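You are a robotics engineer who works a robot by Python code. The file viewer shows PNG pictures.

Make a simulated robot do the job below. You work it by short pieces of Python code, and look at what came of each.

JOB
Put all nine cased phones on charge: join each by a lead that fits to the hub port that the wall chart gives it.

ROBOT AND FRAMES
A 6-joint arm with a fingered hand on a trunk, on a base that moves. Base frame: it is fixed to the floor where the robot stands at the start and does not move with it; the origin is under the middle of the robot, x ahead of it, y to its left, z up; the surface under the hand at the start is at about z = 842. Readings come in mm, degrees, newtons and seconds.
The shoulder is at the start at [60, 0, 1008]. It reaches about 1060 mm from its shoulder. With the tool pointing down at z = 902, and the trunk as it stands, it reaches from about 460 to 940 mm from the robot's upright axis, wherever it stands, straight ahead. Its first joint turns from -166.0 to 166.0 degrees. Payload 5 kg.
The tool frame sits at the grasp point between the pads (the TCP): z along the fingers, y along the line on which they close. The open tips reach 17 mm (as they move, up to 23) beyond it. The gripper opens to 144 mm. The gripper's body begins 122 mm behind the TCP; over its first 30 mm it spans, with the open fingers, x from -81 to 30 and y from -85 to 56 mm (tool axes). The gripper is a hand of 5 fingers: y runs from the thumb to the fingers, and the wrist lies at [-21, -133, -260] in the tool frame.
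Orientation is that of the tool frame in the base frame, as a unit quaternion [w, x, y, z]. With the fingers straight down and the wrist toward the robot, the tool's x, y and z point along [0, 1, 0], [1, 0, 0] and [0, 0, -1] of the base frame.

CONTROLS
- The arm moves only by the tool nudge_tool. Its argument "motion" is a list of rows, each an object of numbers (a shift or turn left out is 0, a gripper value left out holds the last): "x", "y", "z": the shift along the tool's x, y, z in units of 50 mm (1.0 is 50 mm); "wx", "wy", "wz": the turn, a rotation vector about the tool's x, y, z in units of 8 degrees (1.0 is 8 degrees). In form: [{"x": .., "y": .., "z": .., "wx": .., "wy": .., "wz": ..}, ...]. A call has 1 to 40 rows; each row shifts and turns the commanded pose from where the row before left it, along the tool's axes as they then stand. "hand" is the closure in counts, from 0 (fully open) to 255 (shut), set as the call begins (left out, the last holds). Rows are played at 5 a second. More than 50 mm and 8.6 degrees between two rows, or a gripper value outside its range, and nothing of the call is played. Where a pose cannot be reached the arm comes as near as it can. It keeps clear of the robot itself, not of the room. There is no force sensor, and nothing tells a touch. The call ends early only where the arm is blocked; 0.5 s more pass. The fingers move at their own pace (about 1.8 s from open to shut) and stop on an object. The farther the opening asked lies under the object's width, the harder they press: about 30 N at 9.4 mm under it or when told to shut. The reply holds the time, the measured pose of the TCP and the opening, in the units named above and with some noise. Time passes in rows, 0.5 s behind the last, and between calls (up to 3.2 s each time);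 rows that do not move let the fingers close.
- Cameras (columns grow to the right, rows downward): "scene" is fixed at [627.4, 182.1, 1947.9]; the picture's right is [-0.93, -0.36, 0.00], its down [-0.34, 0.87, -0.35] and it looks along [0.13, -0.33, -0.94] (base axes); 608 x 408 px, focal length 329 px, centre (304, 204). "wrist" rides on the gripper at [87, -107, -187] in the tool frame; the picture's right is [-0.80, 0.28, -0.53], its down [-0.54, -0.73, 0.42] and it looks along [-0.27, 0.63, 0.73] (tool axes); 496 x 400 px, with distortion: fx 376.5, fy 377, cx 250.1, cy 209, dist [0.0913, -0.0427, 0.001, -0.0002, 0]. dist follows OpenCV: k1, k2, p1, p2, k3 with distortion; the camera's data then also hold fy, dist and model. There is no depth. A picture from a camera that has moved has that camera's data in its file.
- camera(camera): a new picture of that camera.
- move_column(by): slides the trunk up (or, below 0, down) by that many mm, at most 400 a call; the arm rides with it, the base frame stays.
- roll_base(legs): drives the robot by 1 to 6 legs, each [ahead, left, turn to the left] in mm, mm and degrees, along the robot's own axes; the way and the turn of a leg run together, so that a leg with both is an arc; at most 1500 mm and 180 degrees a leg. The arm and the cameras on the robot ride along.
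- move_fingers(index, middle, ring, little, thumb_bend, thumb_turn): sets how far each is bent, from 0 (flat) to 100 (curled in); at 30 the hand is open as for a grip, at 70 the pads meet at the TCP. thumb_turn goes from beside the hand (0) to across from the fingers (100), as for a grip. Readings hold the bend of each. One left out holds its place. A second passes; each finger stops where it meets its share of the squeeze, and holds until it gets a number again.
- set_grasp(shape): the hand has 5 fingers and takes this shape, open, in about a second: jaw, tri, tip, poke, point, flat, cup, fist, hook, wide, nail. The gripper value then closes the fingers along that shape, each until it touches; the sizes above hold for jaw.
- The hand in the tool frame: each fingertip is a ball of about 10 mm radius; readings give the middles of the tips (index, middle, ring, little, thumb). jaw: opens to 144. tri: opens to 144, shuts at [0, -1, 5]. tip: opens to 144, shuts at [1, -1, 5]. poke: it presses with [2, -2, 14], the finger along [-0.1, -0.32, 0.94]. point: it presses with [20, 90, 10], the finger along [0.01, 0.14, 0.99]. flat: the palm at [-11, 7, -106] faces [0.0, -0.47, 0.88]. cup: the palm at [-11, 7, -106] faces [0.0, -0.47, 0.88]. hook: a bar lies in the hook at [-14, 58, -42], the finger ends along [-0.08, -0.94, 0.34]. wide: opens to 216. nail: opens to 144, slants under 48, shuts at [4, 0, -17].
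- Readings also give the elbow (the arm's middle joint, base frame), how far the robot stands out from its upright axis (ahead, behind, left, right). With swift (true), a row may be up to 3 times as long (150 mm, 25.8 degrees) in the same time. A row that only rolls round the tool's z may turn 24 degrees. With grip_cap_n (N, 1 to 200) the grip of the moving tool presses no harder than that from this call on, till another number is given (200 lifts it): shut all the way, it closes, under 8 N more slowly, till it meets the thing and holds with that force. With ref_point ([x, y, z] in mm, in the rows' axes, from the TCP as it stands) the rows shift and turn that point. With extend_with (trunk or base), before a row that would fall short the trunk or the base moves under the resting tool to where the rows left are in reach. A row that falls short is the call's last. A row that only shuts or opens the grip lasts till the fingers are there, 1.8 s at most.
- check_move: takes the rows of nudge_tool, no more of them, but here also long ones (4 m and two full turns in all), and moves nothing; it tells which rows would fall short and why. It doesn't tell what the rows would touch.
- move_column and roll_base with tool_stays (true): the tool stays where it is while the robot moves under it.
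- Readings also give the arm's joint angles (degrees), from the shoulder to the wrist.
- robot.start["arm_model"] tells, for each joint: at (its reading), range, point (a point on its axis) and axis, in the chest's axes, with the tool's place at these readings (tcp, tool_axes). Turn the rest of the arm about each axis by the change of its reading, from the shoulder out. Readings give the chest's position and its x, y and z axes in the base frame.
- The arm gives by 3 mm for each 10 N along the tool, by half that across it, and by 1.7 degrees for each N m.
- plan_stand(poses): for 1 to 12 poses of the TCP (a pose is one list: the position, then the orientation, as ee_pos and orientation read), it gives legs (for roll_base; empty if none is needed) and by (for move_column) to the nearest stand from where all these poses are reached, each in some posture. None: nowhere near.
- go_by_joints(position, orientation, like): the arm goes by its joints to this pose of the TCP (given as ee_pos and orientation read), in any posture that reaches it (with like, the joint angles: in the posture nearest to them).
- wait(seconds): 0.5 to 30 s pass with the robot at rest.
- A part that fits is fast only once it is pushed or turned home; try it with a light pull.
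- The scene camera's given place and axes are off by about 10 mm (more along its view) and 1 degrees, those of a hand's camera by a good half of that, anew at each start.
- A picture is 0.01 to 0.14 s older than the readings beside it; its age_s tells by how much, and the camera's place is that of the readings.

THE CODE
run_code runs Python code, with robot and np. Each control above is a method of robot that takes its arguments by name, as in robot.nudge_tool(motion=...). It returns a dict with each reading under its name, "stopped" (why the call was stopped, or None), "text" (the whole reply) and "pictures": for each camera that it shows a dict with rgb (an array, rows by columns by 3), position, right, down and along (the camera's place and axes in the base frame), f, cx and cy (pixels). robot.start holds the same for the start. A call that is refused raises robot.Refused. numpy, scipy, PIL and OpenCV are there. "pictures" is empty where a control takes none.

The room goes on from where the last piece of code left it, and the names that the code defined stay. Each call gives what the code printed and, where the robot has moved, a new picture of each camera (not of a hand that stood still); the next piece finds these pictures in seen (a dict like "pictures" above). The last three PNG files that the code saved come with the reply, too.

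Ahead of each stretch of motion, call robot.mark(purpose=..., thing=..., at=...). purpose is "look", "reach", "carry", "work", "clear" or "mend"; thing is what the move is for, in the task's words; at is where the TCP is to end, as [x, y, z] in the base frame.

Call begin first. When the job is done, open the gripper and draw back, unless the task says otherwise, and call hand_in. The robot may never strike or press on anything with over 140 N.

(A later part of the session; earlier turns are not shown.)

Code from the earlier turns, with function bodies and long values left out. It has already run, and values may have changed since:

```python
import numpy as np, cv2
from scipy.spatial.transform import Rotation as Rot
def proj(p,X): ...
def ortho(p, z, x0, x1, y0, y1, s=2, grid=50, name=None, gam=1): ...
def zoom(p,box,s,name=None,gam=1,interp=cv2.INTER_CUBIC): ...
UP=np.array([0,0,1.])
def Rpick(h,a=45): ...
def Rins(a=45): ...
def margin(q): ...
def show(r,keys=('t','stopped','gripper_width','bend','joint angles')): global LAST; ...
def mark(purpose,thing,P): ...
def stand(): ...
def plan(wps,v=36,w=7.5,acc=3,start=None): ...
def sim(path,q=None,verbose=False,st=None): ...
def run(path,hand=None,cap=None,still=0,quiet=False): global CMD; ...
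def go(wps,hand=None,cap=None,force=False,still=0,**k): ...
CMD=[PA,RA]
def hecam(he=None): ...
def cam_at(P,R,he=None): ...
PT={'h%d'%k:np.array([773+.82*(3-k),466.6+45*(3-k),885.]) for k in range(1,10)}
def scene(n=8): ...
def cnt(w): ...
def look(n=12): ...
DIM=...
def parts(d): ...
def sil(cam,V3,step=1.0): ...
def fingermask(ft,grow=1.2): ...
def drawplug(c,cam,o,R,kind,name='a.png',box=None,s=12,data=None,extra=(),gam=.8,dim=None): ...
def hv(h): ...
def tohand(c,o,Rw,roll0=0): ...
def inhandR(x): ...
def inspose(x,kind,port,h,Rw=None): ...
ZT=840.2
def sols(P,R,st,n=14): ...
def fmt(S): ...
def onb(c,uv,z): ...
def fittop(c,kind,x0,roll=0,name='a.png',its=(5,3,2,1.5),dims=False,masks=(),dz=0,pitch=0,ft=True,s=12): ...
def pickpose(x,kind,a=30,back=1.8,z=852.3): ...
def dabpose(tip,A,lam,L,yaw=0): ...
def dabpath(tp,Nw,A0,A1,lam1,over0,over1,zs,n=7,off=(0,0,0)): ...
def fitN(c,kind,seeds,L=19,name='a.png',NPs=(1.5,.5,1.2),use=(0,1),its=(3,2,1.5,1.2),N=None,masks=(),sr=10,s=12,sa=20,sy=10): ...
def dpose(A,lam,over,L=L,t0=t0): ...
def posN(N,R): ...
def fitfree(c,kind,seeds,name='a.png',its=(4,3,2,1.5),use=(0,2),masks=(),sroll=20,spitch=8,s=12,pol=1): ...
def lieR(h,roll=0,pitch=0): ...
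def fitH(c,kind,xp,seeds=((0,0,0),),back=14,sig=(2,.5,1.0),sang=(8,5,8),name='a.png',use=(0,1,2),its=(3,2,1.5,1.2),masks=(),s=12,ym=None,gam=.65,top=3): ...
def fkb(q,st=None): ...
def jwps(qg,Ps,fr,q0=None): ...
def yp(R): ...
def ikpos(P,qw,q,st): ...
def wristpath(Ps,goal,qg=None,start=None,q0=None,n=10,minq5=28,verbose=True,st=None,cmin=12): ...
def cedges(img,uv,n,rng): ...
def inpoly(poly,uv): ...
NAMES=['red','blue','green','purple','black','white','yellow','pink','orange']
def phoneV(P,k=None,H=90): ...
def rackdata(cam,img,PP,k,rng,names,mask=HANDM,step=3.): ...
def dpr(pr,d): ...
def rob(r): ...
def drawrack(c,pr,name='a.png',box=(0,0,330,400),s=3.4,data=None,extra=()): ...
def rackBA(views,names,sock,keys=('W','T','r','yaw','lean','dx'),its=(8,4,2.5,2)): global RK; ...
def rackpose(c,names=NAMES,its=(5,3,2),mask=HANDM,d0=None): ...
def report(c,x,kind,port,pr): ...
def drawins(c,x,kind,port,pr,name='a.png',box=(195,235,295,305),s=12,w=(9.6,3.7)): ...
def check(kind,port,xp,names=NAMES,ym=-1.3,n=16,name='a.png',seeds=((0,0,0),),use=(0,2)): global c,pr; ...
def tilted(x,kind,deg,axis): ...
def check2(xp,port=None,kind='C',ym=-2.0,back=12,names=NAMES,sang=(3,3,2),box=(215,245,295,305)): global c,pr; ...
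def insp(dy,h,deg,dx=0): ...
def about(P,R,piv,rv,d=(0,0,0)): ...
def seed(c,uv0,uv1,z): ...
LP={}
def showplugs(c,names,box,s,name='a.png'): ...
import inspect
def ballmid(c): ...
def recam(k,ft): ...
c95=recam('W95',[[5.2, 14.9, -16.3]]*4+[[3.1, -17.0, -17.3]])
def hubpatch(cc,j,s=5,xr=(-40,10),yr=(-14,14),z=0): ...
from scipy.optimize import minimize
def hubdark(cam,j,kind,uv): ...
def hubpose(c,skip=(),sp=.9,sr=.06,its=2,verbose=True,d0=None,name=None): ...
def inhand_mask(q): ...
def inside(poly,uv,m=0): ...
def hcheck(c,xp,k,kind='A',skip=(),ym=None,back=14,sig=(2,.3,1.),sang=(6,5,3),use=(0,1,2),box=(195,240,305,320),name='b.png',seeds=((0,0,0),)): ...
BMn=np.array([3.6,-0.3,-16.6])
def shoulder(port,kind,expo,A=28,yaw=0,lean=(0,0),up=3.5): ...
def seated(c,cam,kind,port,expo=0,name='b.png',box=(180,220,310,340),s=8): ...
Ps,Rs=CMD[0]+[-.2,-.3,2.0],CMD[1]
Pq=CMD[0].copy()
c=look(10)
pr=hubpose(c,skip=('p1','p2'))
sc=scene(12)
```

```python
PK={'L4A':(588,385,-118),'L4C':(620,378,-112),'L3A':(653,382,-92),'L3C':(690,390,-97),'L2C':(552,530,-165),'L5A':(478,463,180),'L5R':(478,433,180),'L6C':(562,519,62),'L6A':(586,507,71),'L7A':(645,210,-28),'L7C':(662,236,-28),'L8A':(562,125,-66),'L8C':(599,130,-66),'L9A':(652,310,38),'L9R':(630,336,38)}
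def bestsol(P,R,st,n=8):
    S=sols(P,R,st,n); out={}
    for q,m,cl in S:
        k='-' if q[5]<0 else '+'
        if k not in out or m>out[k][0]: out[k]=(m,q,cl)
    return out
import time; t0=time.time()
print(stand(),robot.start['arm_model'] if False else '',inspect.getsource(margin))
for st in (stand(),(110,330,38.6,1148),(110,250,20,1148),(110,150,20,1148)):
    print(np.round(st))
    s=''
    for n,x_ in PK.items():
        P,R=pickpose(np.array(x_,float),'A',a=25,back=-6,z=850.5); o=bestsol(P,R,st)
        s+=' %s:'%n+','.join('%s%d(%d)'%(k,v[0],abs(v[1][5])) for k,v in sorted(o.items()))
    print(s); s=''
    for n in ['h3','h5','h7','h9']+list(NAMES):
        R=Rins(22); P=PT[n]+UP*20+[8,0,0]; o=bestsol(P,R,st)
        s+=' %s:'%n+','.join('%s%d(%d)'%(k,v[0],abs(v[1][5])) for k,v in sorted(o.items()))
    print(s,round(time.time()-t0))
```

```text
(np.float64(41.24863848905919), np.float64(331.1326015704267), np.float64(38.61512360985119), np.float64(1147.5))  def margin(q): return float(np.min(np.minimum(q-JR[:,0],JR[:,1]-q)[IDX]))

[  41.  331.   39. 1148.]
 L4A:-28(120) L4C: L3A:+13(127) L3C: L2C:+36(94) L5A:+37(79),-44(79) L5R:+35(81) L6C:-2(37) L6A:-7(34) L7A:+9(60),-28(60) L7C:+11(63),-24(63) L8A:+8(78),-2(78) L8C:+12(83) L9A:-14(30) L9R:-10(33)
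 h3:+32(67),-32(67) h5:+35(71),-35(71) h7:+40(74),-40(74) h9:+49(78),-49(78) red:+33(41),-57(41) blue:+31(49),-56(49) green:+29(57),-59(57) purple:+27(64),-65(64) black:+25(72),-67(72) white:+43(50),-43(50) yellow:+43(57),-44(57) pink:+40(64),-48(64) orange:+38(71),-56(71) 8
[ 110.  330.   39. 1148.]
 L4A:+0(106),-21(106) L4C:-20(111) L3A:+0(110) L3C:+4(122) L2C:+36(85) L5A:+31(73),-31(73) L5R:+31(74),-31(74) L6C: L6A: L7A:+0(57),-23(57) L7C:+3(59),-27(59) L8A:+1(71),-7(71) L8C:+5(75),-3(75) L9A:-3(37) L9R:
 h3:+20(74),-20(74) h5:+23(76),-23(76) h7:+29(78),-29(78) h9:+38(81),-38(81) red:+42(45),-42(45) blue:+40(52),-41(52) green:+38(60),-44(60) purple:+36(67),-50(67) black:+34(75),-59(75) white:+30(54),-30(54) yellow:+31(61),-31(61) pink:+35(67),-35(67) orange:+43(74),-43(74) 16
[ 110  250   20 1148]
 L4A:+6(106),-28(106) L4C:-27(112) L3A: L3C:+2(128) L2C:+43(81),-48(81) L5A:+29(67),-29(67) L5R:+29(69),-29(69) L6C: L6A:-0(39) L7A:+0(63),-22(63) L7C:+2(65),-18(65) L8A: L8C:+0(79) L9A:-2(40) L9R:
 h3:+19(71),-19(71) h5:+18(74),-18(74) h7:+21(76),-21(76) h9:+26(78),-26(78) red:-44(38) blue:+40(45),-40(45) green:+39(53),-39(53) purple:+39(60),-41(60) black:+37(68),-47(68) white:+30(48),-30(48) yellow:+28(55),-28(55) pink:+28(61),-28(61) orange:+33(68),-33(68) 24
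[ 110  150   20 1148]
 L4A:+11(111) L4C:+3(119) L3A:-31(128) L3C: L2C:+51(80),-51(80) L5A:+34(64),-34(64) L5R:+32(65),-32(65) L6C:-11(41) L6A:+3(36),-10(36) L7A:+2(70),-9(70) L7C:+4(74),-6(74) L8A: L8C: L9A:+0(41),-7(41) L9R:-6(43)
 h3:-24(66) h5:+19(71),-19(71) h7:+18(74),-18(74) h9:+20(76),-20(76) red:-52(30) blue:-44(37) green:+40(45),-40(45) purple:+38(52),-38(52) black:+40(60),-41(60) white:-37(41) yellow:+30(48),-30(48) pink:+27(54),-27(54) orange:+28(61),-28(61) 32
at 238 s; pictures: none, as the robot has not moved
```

```python
def Rpickr(h,a=25,roll=0):
    "roll>0 lowers the thumb"
    return Rot.from_rotvec(hv(h)*np.radians(roll)).as_matrix()@Rpick(h,a)
R_=Rpickr(180,25,4); print('thumb z',(R_@np.array([0,-20,0.]))[2])
def pickp(x,kind,a=25,d=16.5,z=850.3,roll=3.5,dh=0,dy=0):
    R=Rpickr(x[2]+dh,a,roll); G=np.r_[x[0],x[1],z]-hv(x[2])*d+R[:,1]*dy; return G-R@np.array([3.6,-.2,-16.9]),R
LP['L4A']=np.array([589,386,-120.])
Pg,Rg=pickp(LP['L4A'],'A',z=850.3+38)
print(fmt(sols(Pg,Rg,stand(),20)))
Pw=CMD[0]-CMD[1][:,2]*35+UP*8
st0=(Pw,CMD[1])
W=wristpath([[700,470,965],[630,420,945]],(Pg,Rg),start=st0)
path=plan([st0]+W); ok,q=sim(path)
```

```text
thumb z 1.395129474882506
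[32, 58, 67, -136, -119, 85] m28 c45curl
  wristpath turn 110 (direct 98) clear 86 (15, 0) [[7, 32, 3], [10, 42, 8], [15, 55, 9], [26, 73, 7], [47, 98, 0]]
  sim: rows 18 err 0.0 jump 15 margin 28 q5 60..119 clear 31 ('knuckle', 'hub') q [  32.   58.    0.   67. -136. -119.   85.]
at 238 s; pictures: none, as the robot has not moved
```

```python
def Rpickr(h,a=25,roll=0):
    "roll>0 lowers the thumb"
    return Rot.from_rotvec(-hv(h)*np.radians(roll)).as_matrix()@Rpick(h,a)
Pg,Rg=pickp(LP['L4A'],'A',z=850.3+32,roll=0)
W=wristpath([[700,470,965],[630,420,945]],(Pg,Rg),start=st0)
path=plan([st0]+W); ok,q=sim(path); assert ok
mark('clear','hub plug of the lead for the red phone',Pw)
run([tuple(CMD)],hand=cnt(25))
mark('reach','hub plug of the lead for the white phone',Pg)
run(path)
c=look(); zoom(c,(0,0,496,400),2,'a.png',gam=.7)
```

```text
wristpath turn 113 (direct 99) clear 86 (15, 0) [[7, 32, 4], [10, 42, 9], [14, 55, 12], [26, 73, 10], [47, 98, 3]]
  sim: rows 19 err 0.0 jump 14 margin 30 q5 60..124 clear 31 ('knuckle', 'hub') q [  33.   61.    0.   63. -132. -124.   87.]
TCP [788.6 515.5 893.2] t=239.0 stopped=None gripper_width=28.1 bend=[72.0, 93.0, 96.0, 97.0, 48.0, 100.0] joint angles=[39.5, 43.1, 0.0, 109.1, -45.0, -60.1, -29.8]
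   meas-cmd [-0.6 -1.2 -0.3] [0.18 0.08 0.16]
TCP [595.5 396.7 864. ] t=243.4 stopped=None gripper_width=25.7 bend=[72.0, 93.0, 95.0, 96.0, 48.0, 100.0] joint angles=[32.4, 60.8, 0.0, 62.6, -131.8, -124.5, 87.0]
   meas-cmd [ 0.3 -0.3 -1.5] [-0.12  0.14  0.26]
W108 pose-cmd [ 0.8 -1.  -0.7] [-0.18  0.19  0.24] fk-cmd [ 0.7 -1.1  1.4]
at 243 s; pictures: scene, wrist, a.png
```

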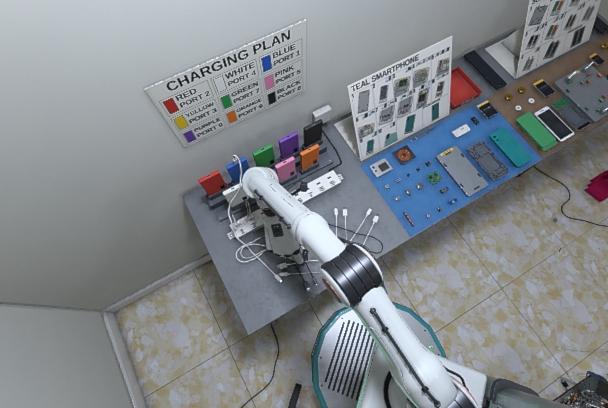

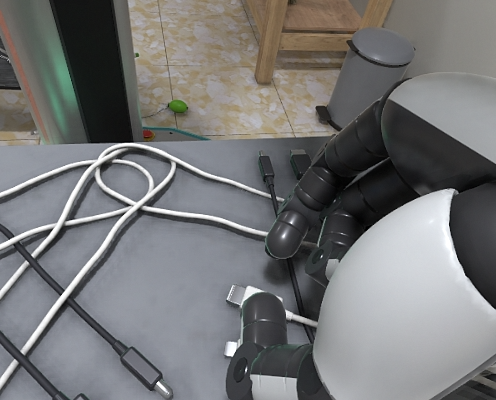

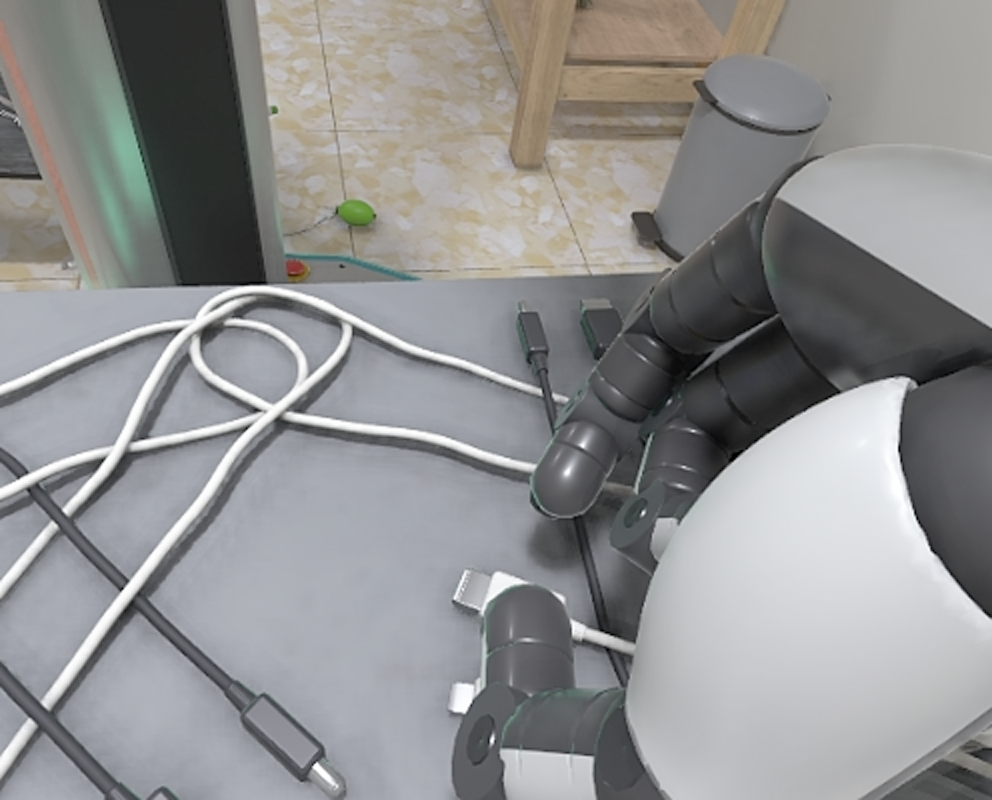

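```python
xx=fittop(c,'A',seed(c,(245,295),(278,308),8.3),name='a.png')
ortho(c,ZT+5,440,680,230,480,s=4,grid=25,name='b.png',gam=.8)
zoom(c,(100,330,190,400),12,'c.png',gam=.6)
print(onb(c,(226,349),ZT+3.3),onb(c,(236,350),ZT+3.3))
```

```text
top fit [ 592.87  388.44 -119.56   23.3    15.6 ] n 6 res 0.03
[620.28 373.02 843.5 ] [621.83 378.45 843.5 ]
at 243 s; pictures: a.png, b.png, c.png
```

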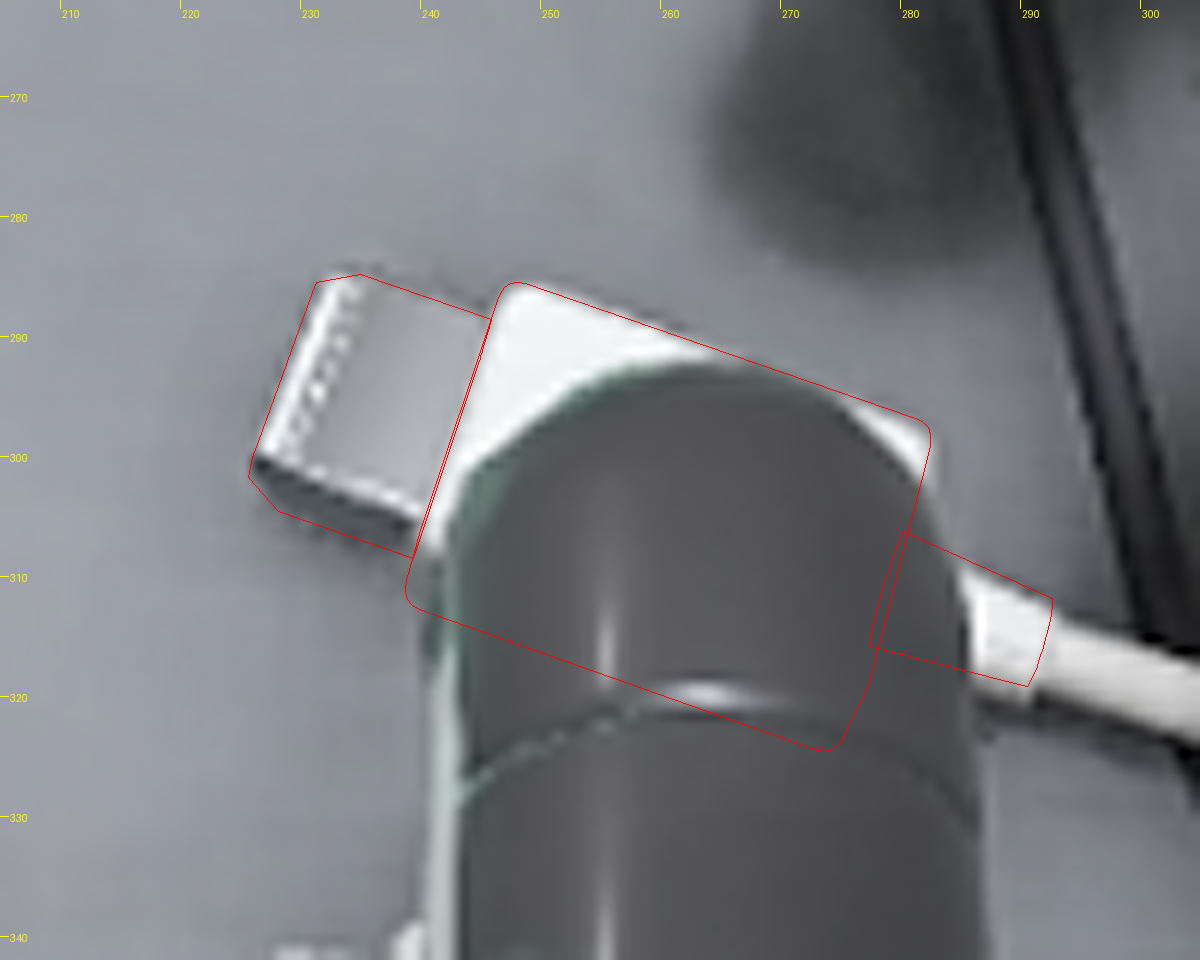

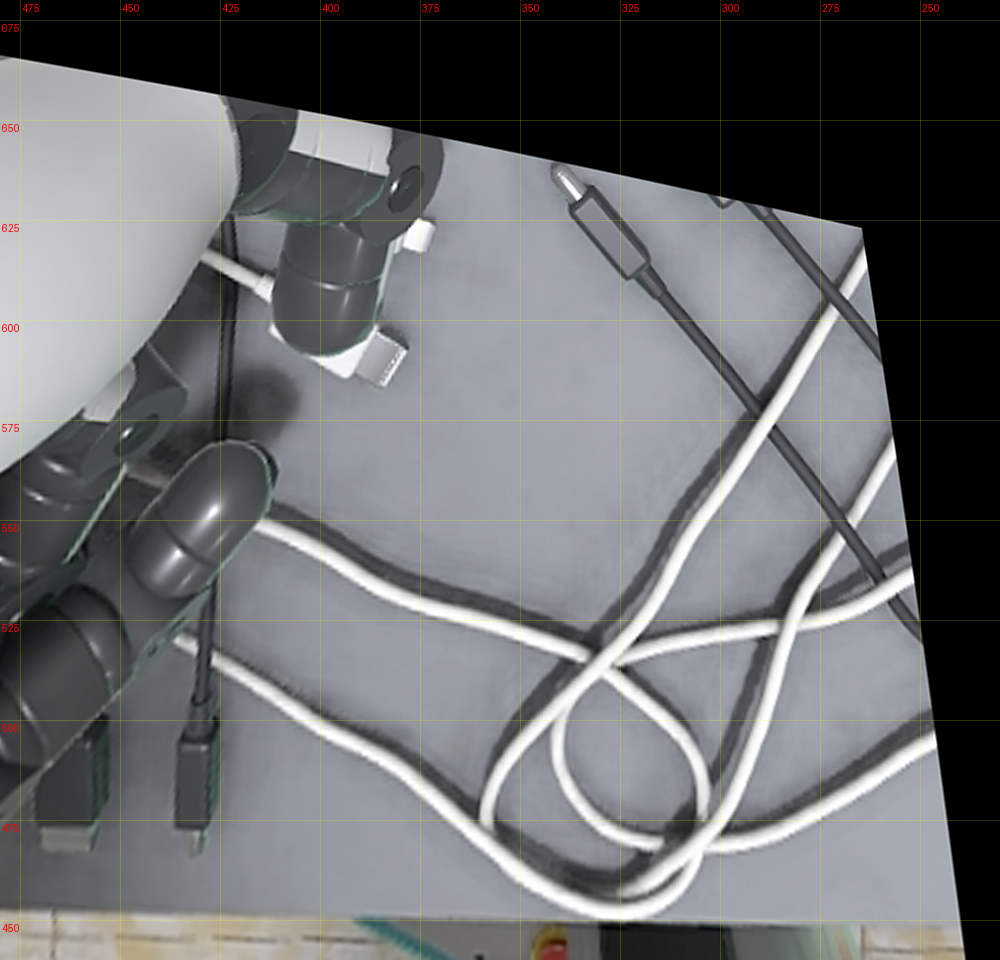

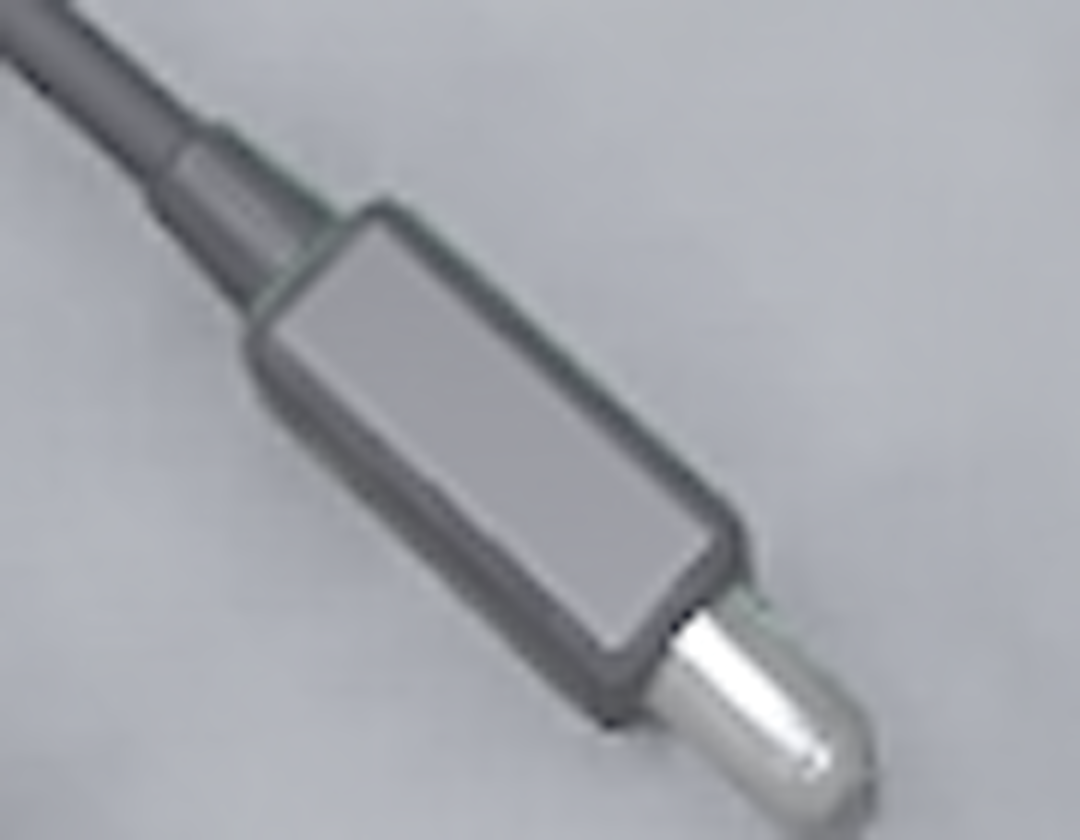

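```python
LP['L4A']=np.array(xx[:3]); x_=LP['L4A']
Rs_=Rpickr(x_[2],29,2); TH=np.array([2.5,-22.9,-18.])
G0=np.r_[x_[:2],ZT+8.3+10.5-1.6]-hv(x_[2])*11
mv=np.array([-23,-35.,0])
P0=G0-Rs_@TH
mark('work','hub plug of the lead for the white phone',P0+mv)
go([(P0+[0,0,6],Rs_),(P0,Rs_)],v=14,acc=2)
x2=x_+[mv[0],mv[1],-3]
Pg,Rg=pickp(x2,'A',z=850.3+13,roll=2)
path=plan([(P0+mv,Rs_)],v=14,acc=2); path+=plan([(P0+mv+[0,0,6],Rs_),(Pg,Rg)],v=14,acc=2,start=path[-1])
sim(path); run(path)
c=look(); xx=fittop(c,'A',x2,name='a.png')
```

```text
sim: rows 4 err 0.0 jump 2 margin 32 q5 124..126 clear 14 ('curl2', 'table') q [  31.   64.    0.   63. -132. -125.   89.]
TCP [576.3 404.5 843.3] t=244.5 stopped=None gripper_width=26.7 bend=[72.0, 93.0, 95.0, 96.0, 48.0, 100.0] joint angles=[30.8, 63.6, 0.0, 63.0, -132.1, -125.1, 89.7]
   meas-cmd [1.7 0.6 2. ] [-0.04 -0.19  0.04]
  sim: rows 8 err 0.0 jump 3 margin 26 q5 119..124 clear 14 ('curl2', 'table') q [  36.   61.    0.   67. -134. -121.   83.]
TCP [575.8 365.2 846.4] t=247.1 stopped=None gripper_width=25.7 bend=[72.0, 93.0, 95.0, 96.0, 49.0, 100.0] joint angles=[36.0, 60.7, 0.0, 66.7, -133.7, -121.2, 83.2]
   meas-cmd [-0.2  0.7 -0.1] [0.05 0.38 0.29]
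W109 pose-cmd [-0.3 -0.1  0.3] [0.05 0.29 0.29] fk-cmd [-0.4 -0.3  1.2]
top fit [ 565.86  356.38 -128.77   23.3    15.6 ] n 8 res 0.67
at 247 s; pictures: scene, wrist, a.png
```

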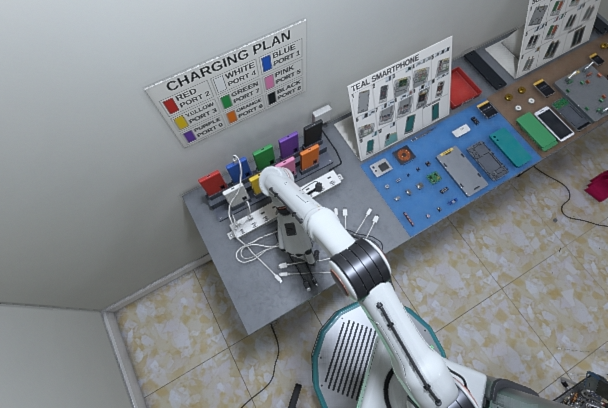

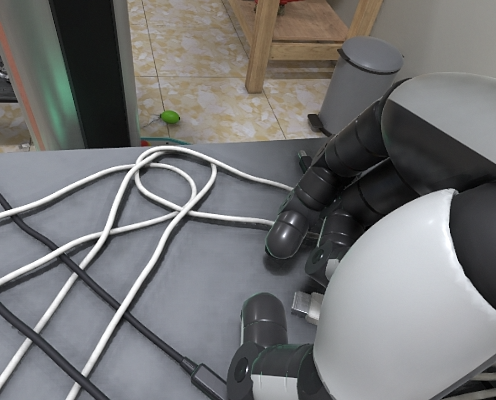

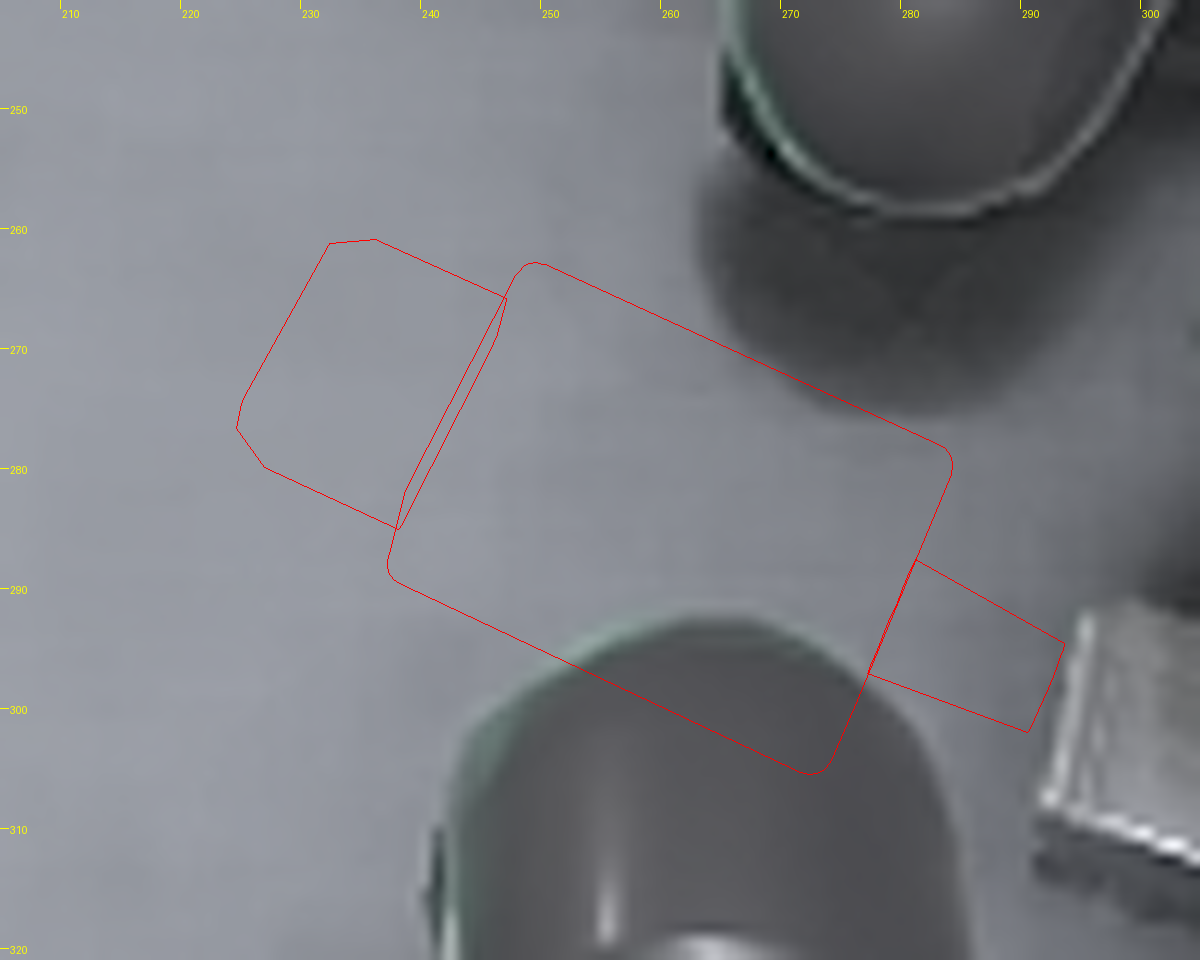

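```python
print(onb(c,(295.5,292),ZT+5.8),onb(c,(292.3,307.7),ZT+5.8))
showplugs(c,['L4A'],(260,260,350,350),10,'a.png')
```

```text
[582.83 383.43 846.  ] [591.57 378.21 846.  ]
at 247 s; pictures: a.png
```

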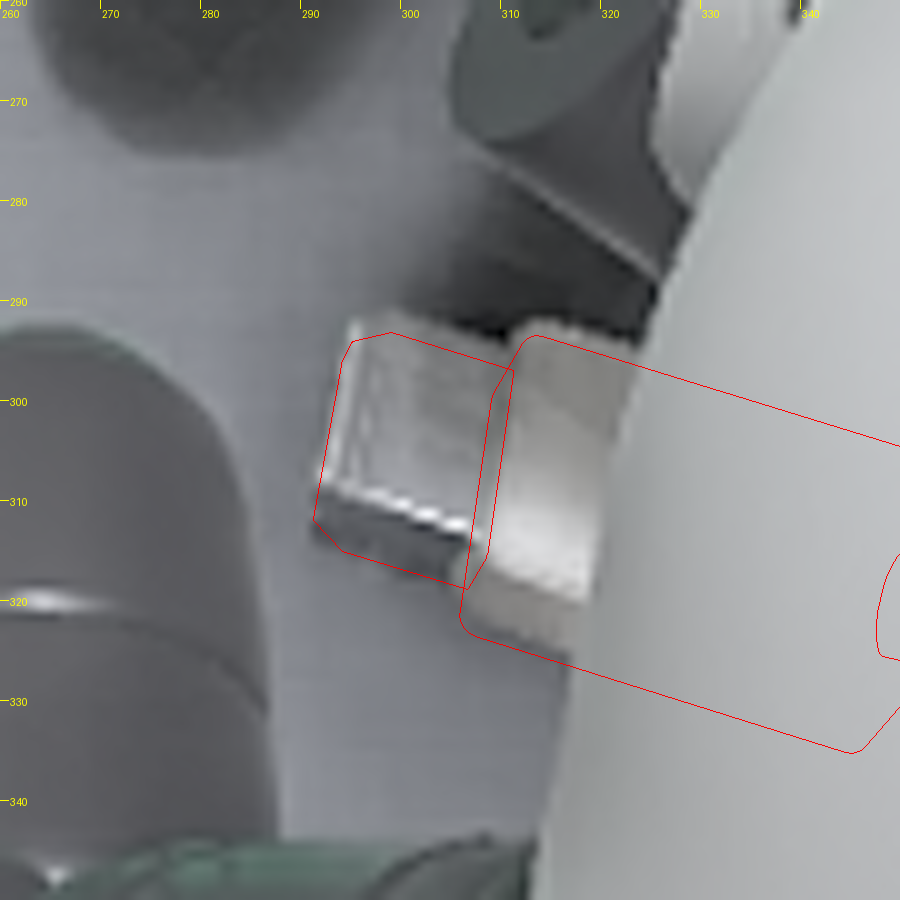

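```python
LP['L4A']=np.array([592.4,388.5,-119.6])
Pg,Rg=pickp(LP['L4A'],'A',z=852.0,roll=-3,d=15,dy=0.5)
mark('reach','hub plug of the lead for the white phone',Pg)
go([(Pg+[-4,-6,11],Rg),(Pg+[0,0,7],Rg),(Pg,Rg)],v=16,acc=2,hand=cnt(22))
c=look(8); print(LAST['fingertips'],ballmid(c)); showplugs(c,['L4A'],(200,230,330,370),7,'a.png')
```

```text
sim: rows 5 err 0.0 jump 2 margin 26 q5 116..120 clear 9 ('curl2', 'table') q [  32.   62.    0.   64. -138. -116.   83.]
TCP [599.6 399.5 838.7] t=248.6 stopped=None gripper_width=21.7 bend=[72.0, 93.0, 95.0, 96.0, 49.0, 100.0] joint angles=[31.5, 61.8, 0.0, 64.0, -137.2, -117.0, 84.3]
   meas-cmd [1.5 1.4 3.6] [-0.41 -0.05 -0.13]
W110 pose-cmd [1.3 0.2 4.4] [-0.41  0.02 -0.12] fk-cmd [0.9 0.3 4.7]
[[4.1, 22.2, -15.8], [-11.3, -5.8, -68.1], [-34.5, -10.2, -79.1], [-51.2, -11.5, -88.4], [4.9, -19.7, -19.5]] (array([580.81, 412.36, 854.34]), array([617.4 , 392.49, 860.35]))
at 249 s; pictures: scene, wrist, a.png
```

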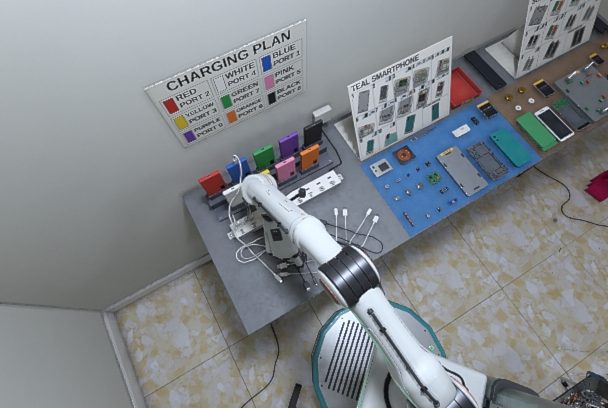

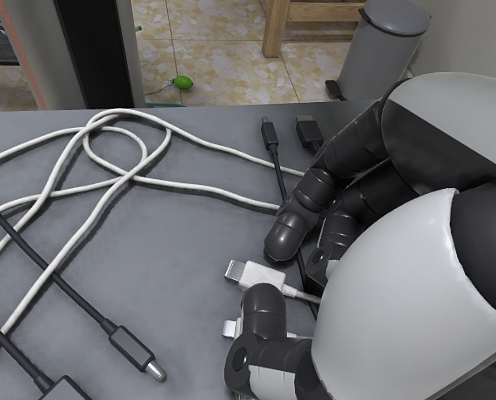

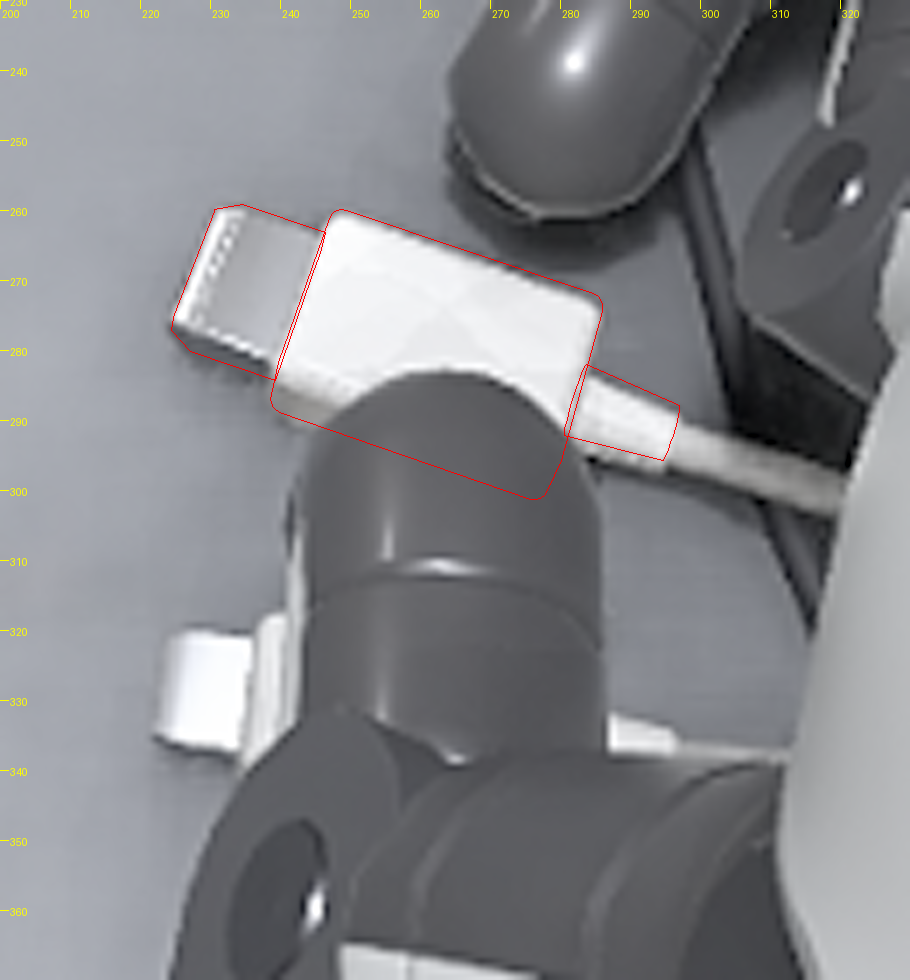

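```python
Pg2=Pg+Rg[:,1]*4.5+UP*1.0
run([(Pg2,Rg)],still=1)
run([(Pg2,Rg)],hand=255,cap=7,still=1)
c=look(8); print(LAST['fingertips'],ballmid(c)); showplugs(c,['L4A'],(200,230,330,370),7,'a.png')
```

```text
TCP [596.7 400.8 840.6] t=249.3 stopped=None gripper_width=22.7 bend=[72.0, 93.0, 95.0, 96.0, 49.0, 100.0] joint angles=[31.3, 60.9, 0.0, 65.2, -137.7, -115.9, 83.9]
   meas-cmd [2.6 0.5 4.7] [-0.48 -0.29 -0.07]
TCP [596.  402.2 837. ] t=251.1 stopped=None gripper_width=8.7 bend=[74.0, 99.0, 100.0, 100.0, 51.0, 100.0] joint angles=[31.2, 61.2, 0.0, 65.2, -137.5, -116.0, 83.8]
   meas-cmd [1.8 1.9 1.1] [-0.27  0.15 -0.04]
W111 pose-cmd [2.  1.3 1.6] [-0.29  0.16 -0.09] fk-cmd [1.  1.6 3.3]
[[4.8, 13.1, -14.5], [-11.4, -5.0, -78.5], [-34.7, -9.0, -88.9], [-51.9, -8.7, -96.5], [4.0, -18.1, -18.2]] (array([585.  , 410.06, 851.92]), array([613.08, 396.72, 856.55]))
at 251 s; pictures: scene, wrist, a.png
```

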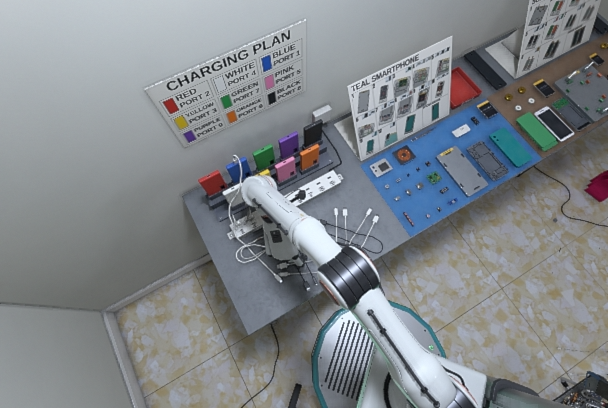

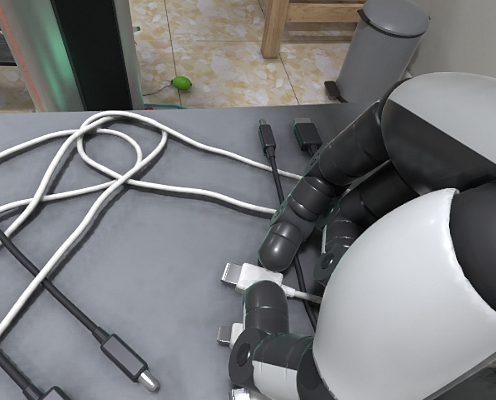

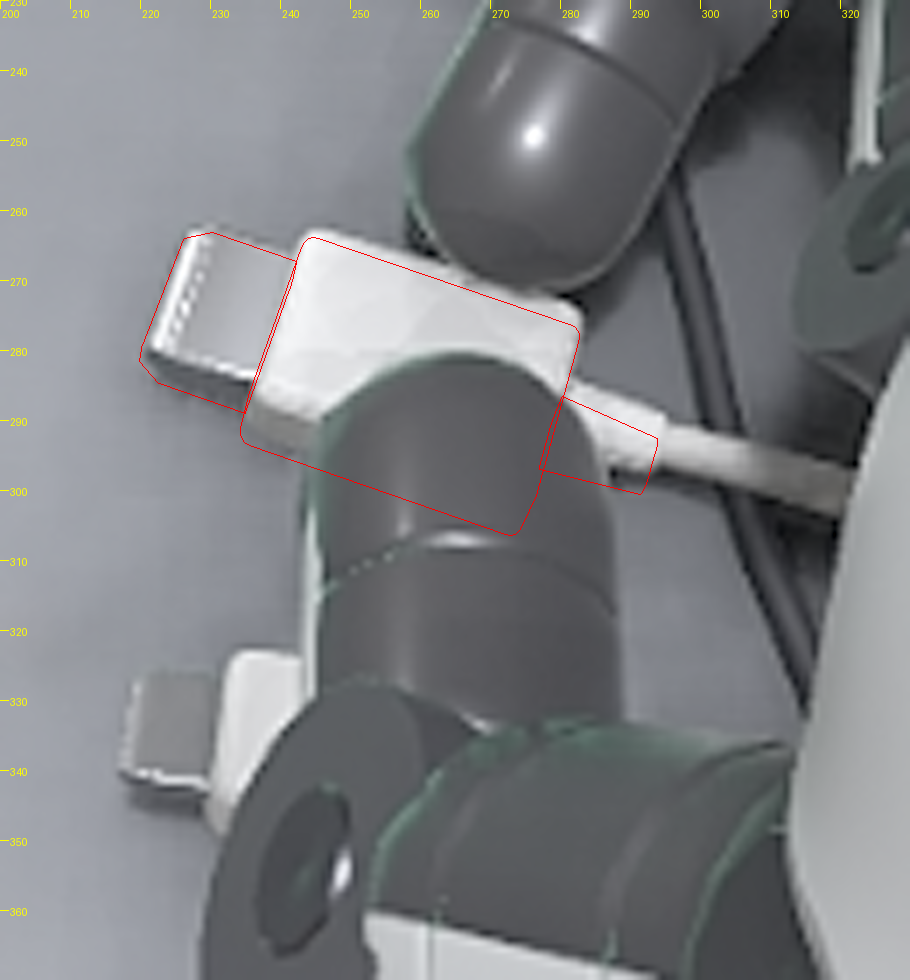

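```python
Pc,Rc=about(CMD[0],CMD[1],CMD[0]+CMD[1]@BMn,-hv(-119.6)*1.5,d=[0,0,-1.8])
run([(Pc,Rc)],still=1,cap=11)
c=look(8); print(LAST['fingertips'],ballmid(c))
xx=fittop(c,'A',LP['L4A'],name=None); o=np.r_[xx[:2],ZT+DIM['A']['Tb']/2]; xh=tohand(c,o,lieR(xx[2]),roll0=-1.5); print(xh)
Pi,Ri=inspose(xh,'A',PT['h4'],20)
mark('carry','hub plug of the lead for the white phone',Pi)
run([(Pc+[0,0,z],Rc) for z in (4,10,18,26)])
c=look(); print(LAST['fingertips'])
x=fitH(c,'A',xh,back=14,sig=(2,.5,1.0),sang=(6,5,6))
```

```text
TCP [596.5 402.3 837. ] t=251.7 stopped=None gripper_width=9.1 bend=[74.0, 100.0, 100.0, 100.0, 51.0, 100.0] joint angles=[31.5, 62.3, 0.0, 63.6, -135.9, -118.2, 84.2]
   meas-cmd [2.8 1.8 2.9] [-0.22 -0.26  0.03]
W112 pose-cmd [4.1 1.6 3.6] [-0.27 -0.32  0.03] fk-cmd [2.2 1.1 4.3]
[[4.9, 14.4, -14.7], [-11.8, -2.9, -83.1], [-35.0, -6.8, -92.8], [-53.0, -7.9, -100.0], [4.9, -17.5, -19.0]] (array([585.8 , 411.03, 852.58]), array([614.32, 396.95, 857.54]))
top fit [ 592.61  389.79 -118.29   23.32   15.61] n 14 res 0.06
[14.87 -1.72 -0.35 25.12 -1.27 -1.5 ]
TCP [594.6 400.8 860.7] t=252.9 stopped=None gripper_width=8.1 bend=[74.0, 100.0, 100.0, 100.0, 51.0, 100.0] joint angles=[31.7, 59.8, 0.0, 64.7, -134.3, -120.9, 85.7]
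   meas-cmd [0.8 0.3 0.6] [-0.09  0.1   0.08]
W113 pose-cmd [ 0.9 -0.3  0.8] [-0.12  0.14 -0.01] fk-cmd [-0.1 -0.7  2.4]
[[5.4, 13.2, -15.2], [-11.0, -3.8, -80.8], [-34.9, -5.6, -92.1], [-51.7, -7.9, -99.3], [3.9, -18.2, -18.7]]
   84.1 [13.5 -2.1  1.2 28.9 -1.2 16. ] tip [21.6 -2.3  5.6]
at 253 s; pictures: scene, wrist, a.png
```

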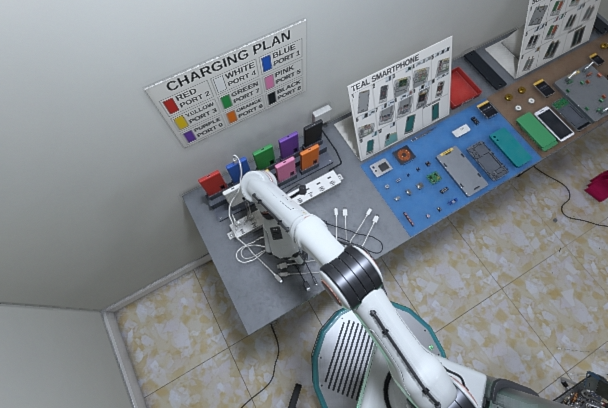

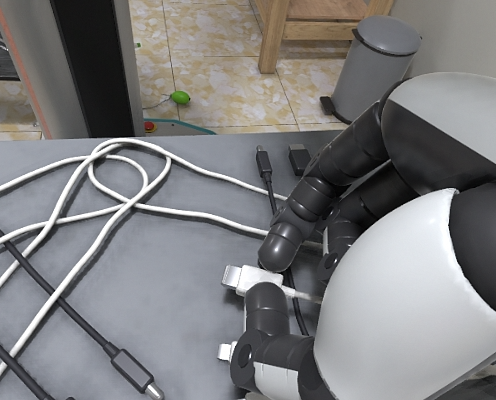

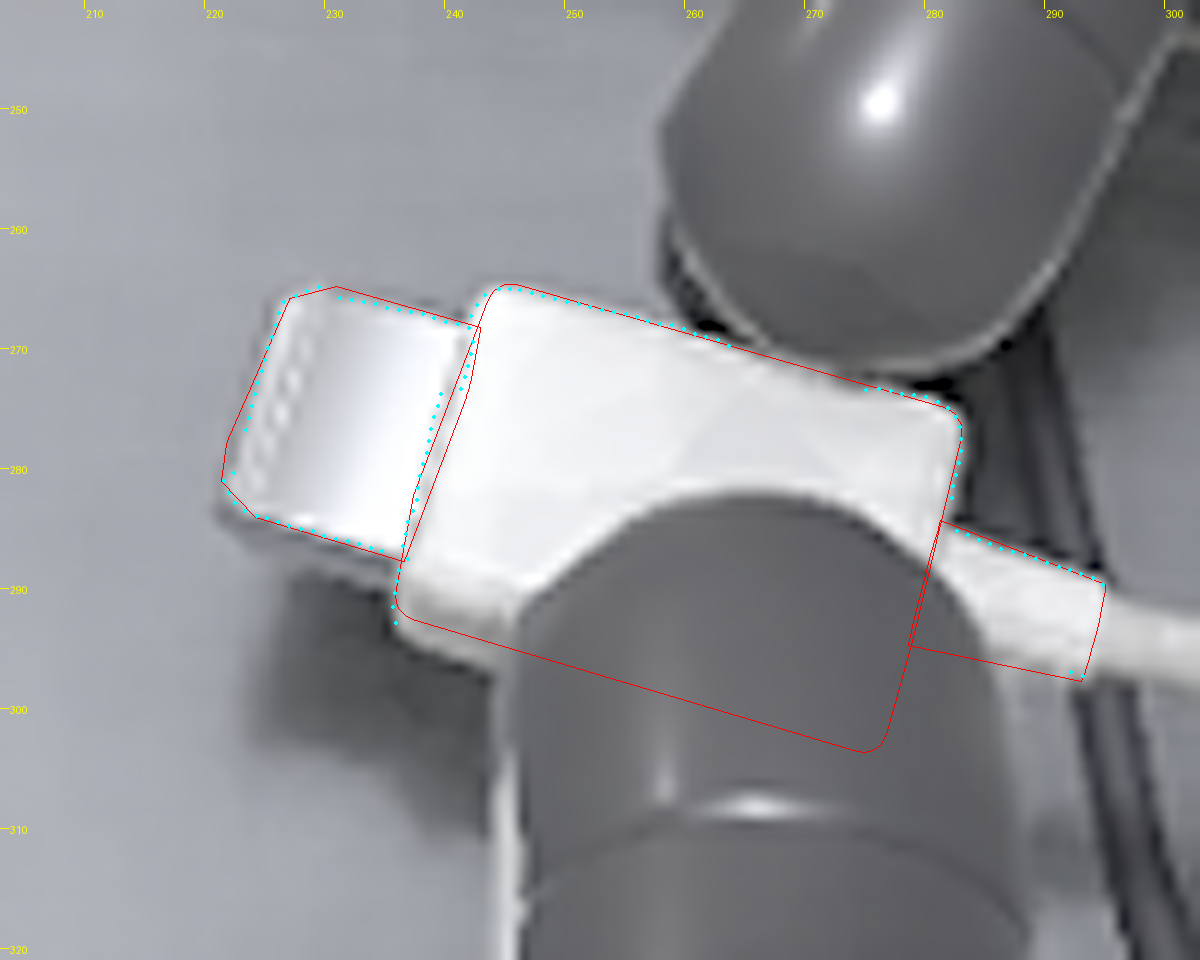

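```python
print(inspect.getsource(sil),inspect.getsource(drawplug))
def gradimg(c,box=(190,225,320,335)):
    a=c['f32'][box[1]:box[3],box[0]:box[2]].astype(np.float32); a=255*(np.clip(a,0,255)/255)**.8
    a=cv2.resize(a,None,fx=4,fy=4,interpolation=cv2.INTER_CUBIC); out=[]
    for sg in(4.5,1.6):
        b=cv2.GaussianBlur(a,(0,0),sg); out.append(np.concatenate([cv2.Sobel(b,cv2.CV_32F,1,0,scale=.5),cv2.Sobel(b,cv2.CV_32F,0,1,scale=.5)],-1))
    return out,box
def modelpts(cam,o,R,kind,masks,use=(0,1,2)):
    d=DIM[kind]; G=parts(d); S=[sil(cam,V@R.T+o) for V in G]; Pm=[]; Nn=[]; Wt=[]
    for pi,(a,b,w,uv,nn,poly) in enumerate(S):
        ok=np.full(len(w),pi in use)
        if pi>0: ok&=~inside(S[0][5],uv,1.0)
        if pi==0: ok&=~inside(S[2][5],uv,1.0)
        if pi==2:
            ax=proj(cam,o)-proj(cam,o-R[:,0]*10); ok&=np.abs(nn@ax/np.linalg.norm(ax))<.6
        Pm.append((G[pi][a]*(1-w[:,None])+G[pi][b]*w[:,None])[ok]); Nn.append(nn[ok]); Wt.append(np.ones(ok.sum()))
    v=R.T@(cam['position']-o); sv,sw=np.sign(v[1]),np.sign(v[2])
    for pi,W,Th,r,u0,u1 in((0,d['Wb'],d['Tb'],d['rb'],-d['Lb']+1.5,-1.5),(1,d['Ws'],d['Ts'],d['rs'],1.5,d['Ls']-d['ch'])):
        if pi not in use or (pi==1 and kind!='A'): continue
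        us=np.arange(u0,u1,.6); p=np.c_[us,np.full_like(us,sv*(W/2-.3*r)),np.full_like(us,sw*(Th/2-.3*r))]; uv=proj(cam,p@R.T+o); t=uv[-1]-uv[0]; t/=np.linalg.norm(t)
        Pm.append(p); Nn.append(np.tile([-t[1],t[0]],(len(p),1))); Wt.append(np.full(len(p),.7))
    Pm=np.vstack(Pm); Nn=np.vstack(Nn); Wt=np.concatenate(Wt); uv=proj(cam,Pm@R.T+o); ok=np.ones(len(uv),bool)
    for m in masks: ok&=~inside(m,uv)
    return Pm[ok],Nn[ok],Wt[ok]
def fitP(c,kind,xp,back=14,sig=(2.5,.4,1.5),sang=(5,4,6),ym=None,masks=(),use=(0,1,2),name='a.png',rolls=(0,-8,8),shifts=(0,),top=2,extra=(),box=(205,245,305,320),s=11):
    t=hecam(); xp=np.array(xp,float); GI,bx=gradimg(c); mk=fingermask(c['ft'],.8)+list(masks)
    N=xp[:3]-inhandR(xp)[:,0]*back
    if ym is not None: N[1]=ym
    a=np.radians(xp[3]); E=np.array([[np.cos(a),0,np.sin(a)],[0,1,0],[-np.sin(a),0,np.cos(a)]]); S=np.r_[sig,sang]
    def tox(z):
        x=np.r_[0,0,0,xp[3:]+z[3:]*S[3:]]; x[:3]=N+(z[:3]*S[:3])@E+inhandR(x)[:,0]*back; return x
    def cost(z,M,lev):
        x=tox(z); uv=proj(t,M[0]@inhandR(x).T+x[:3]); mx=((uv-bx[:2])*4-.5).astype(np.float32)
        G=GI[lev]; i=np.clip(mx,0,np.array(G.shape[1::-1])-1.01); i0=i.astype(int); f=i-i0; fx,fy=f[:,:1],f[:,1:]
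        g=(G[i0[:,1],i0[:,0]]*(1-fx)+G[i0[:,1],i0[:,0]+1]*fx)*(1-fy)+(G[i0[:,1]+1,i0[:,0]]*(1-fx)+G[i0[:,1]+1,i0[:,0]+1]*fx)*fy
        gn=np.linalg.norm(g[:,:3]*M[1][:,:1]+g[:,3:]*M[1][:,1:],axis=1)/1.73; k=8 if lev==0 else 18
        return -(M[2]*gn/(gn+k)).sum()*.6+.5*(z**2).sum()
    res=[]
    for r in rolls:
      for sh in shifts:
        z=np.zeros(6); z[5]=r/S[5]; z[0]=sh/S[0]
        for lev,n in((0,2),(1,1)):
            for _ in range(n):
                x=tox(z); M=modelpts(t,x[:3],inhandR(x),kind,mk,use)
                st=np.array([.6,.2,.6,2,1.5,3])/S*(1 if lev==0 else .4)
                r_=minimize(cost,z,args=(M,lev),method='Nelder-Mead',options=dict(xatol=.02,fatol=.01,maxfev=350,initial_simplex=np.r_[[z],z+np.diag(st)])); z=r_.x
        res.append((r_.fun,tox(z)))
    res.sort(key=lambda b:b[0])
    for f,x in res[:top]: print('   fit',round(-f,1),x.round(1),'tip',(x[:3]+inhandR(x)[:,0]*DIM[kind]['Ls']).round(1))
    x=res[0][1]
    if name: drawplug(c,t,x[:3],inhandR(x),kind,name,box=box,s=s,gam=.65,extra=list(extra))
    return x
t0=time.time(); x=fitP(c,'A',xh,top=3); print(time.time()-t0)
for k,ft_,xp in(('W95',c95['ft'],[16.6,-1.6,-3.2,23.6,-2.4,-1.2]),('W98',[[3.8,13.4,-14.8]]*4+[[4,-16.5,-16.8]],[16.2,-2.2,-1,24.5,.3,-5])):
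    fitP(recam(k,ft_),'A',xp,name=None,top=3)
```

```text
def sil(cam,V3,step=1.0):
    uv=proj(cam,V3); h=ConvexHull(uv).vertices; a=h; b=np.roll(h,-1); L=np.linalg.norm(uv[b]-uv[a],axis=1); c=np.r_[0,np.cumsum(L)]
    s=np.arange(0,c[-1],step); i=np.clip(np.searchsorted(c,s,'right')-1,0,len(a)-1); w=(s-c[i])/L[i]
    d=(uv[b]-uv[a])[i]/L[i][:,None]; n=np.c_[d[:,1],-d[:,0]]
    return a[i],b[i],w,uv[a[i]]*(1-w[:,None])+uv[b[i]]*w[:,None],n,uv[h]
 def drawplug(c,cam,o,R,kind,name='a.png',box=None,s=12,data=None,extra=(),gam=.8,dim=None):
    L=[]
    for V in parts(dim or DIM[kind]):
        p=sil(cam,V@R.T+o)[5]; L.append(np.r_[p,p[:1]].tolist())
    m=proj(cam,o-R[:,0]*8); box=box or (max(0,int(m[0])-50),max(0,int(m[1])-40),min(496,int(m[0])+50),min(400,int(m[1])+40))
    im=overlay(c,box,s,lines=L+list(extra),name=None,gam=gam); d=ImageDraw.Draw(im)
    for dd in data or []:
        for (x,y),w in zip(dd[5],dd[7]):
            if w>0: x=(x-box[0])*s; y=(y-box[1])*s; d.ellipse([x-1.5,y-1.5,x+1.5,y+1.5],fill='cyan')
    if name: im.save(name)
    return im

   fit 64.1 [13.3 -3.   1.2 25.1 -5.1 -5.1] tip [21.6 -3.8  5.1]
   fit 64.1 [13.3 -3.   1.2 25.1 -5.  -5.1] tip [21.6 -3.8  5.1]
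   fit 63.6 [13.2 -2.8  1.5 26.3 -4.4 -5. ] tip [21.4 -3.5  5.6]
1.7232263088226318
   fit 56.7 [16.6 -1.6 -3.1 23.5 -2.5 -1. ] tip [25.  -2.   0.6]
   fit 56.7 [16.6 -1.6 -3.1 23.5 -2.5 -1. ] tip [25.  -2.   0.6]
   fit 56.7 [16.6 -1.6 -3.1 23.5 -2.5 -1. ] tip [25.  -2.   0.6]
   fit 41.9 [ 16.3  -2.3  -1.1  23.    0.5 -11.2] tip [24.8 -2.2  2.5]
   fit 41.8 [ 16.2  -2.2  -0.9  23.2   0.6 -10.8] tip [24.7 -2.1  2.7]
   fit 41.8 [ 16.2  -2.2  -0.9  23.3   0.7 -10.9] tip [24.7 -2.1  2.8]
at 253 s; pictures: a.png
```

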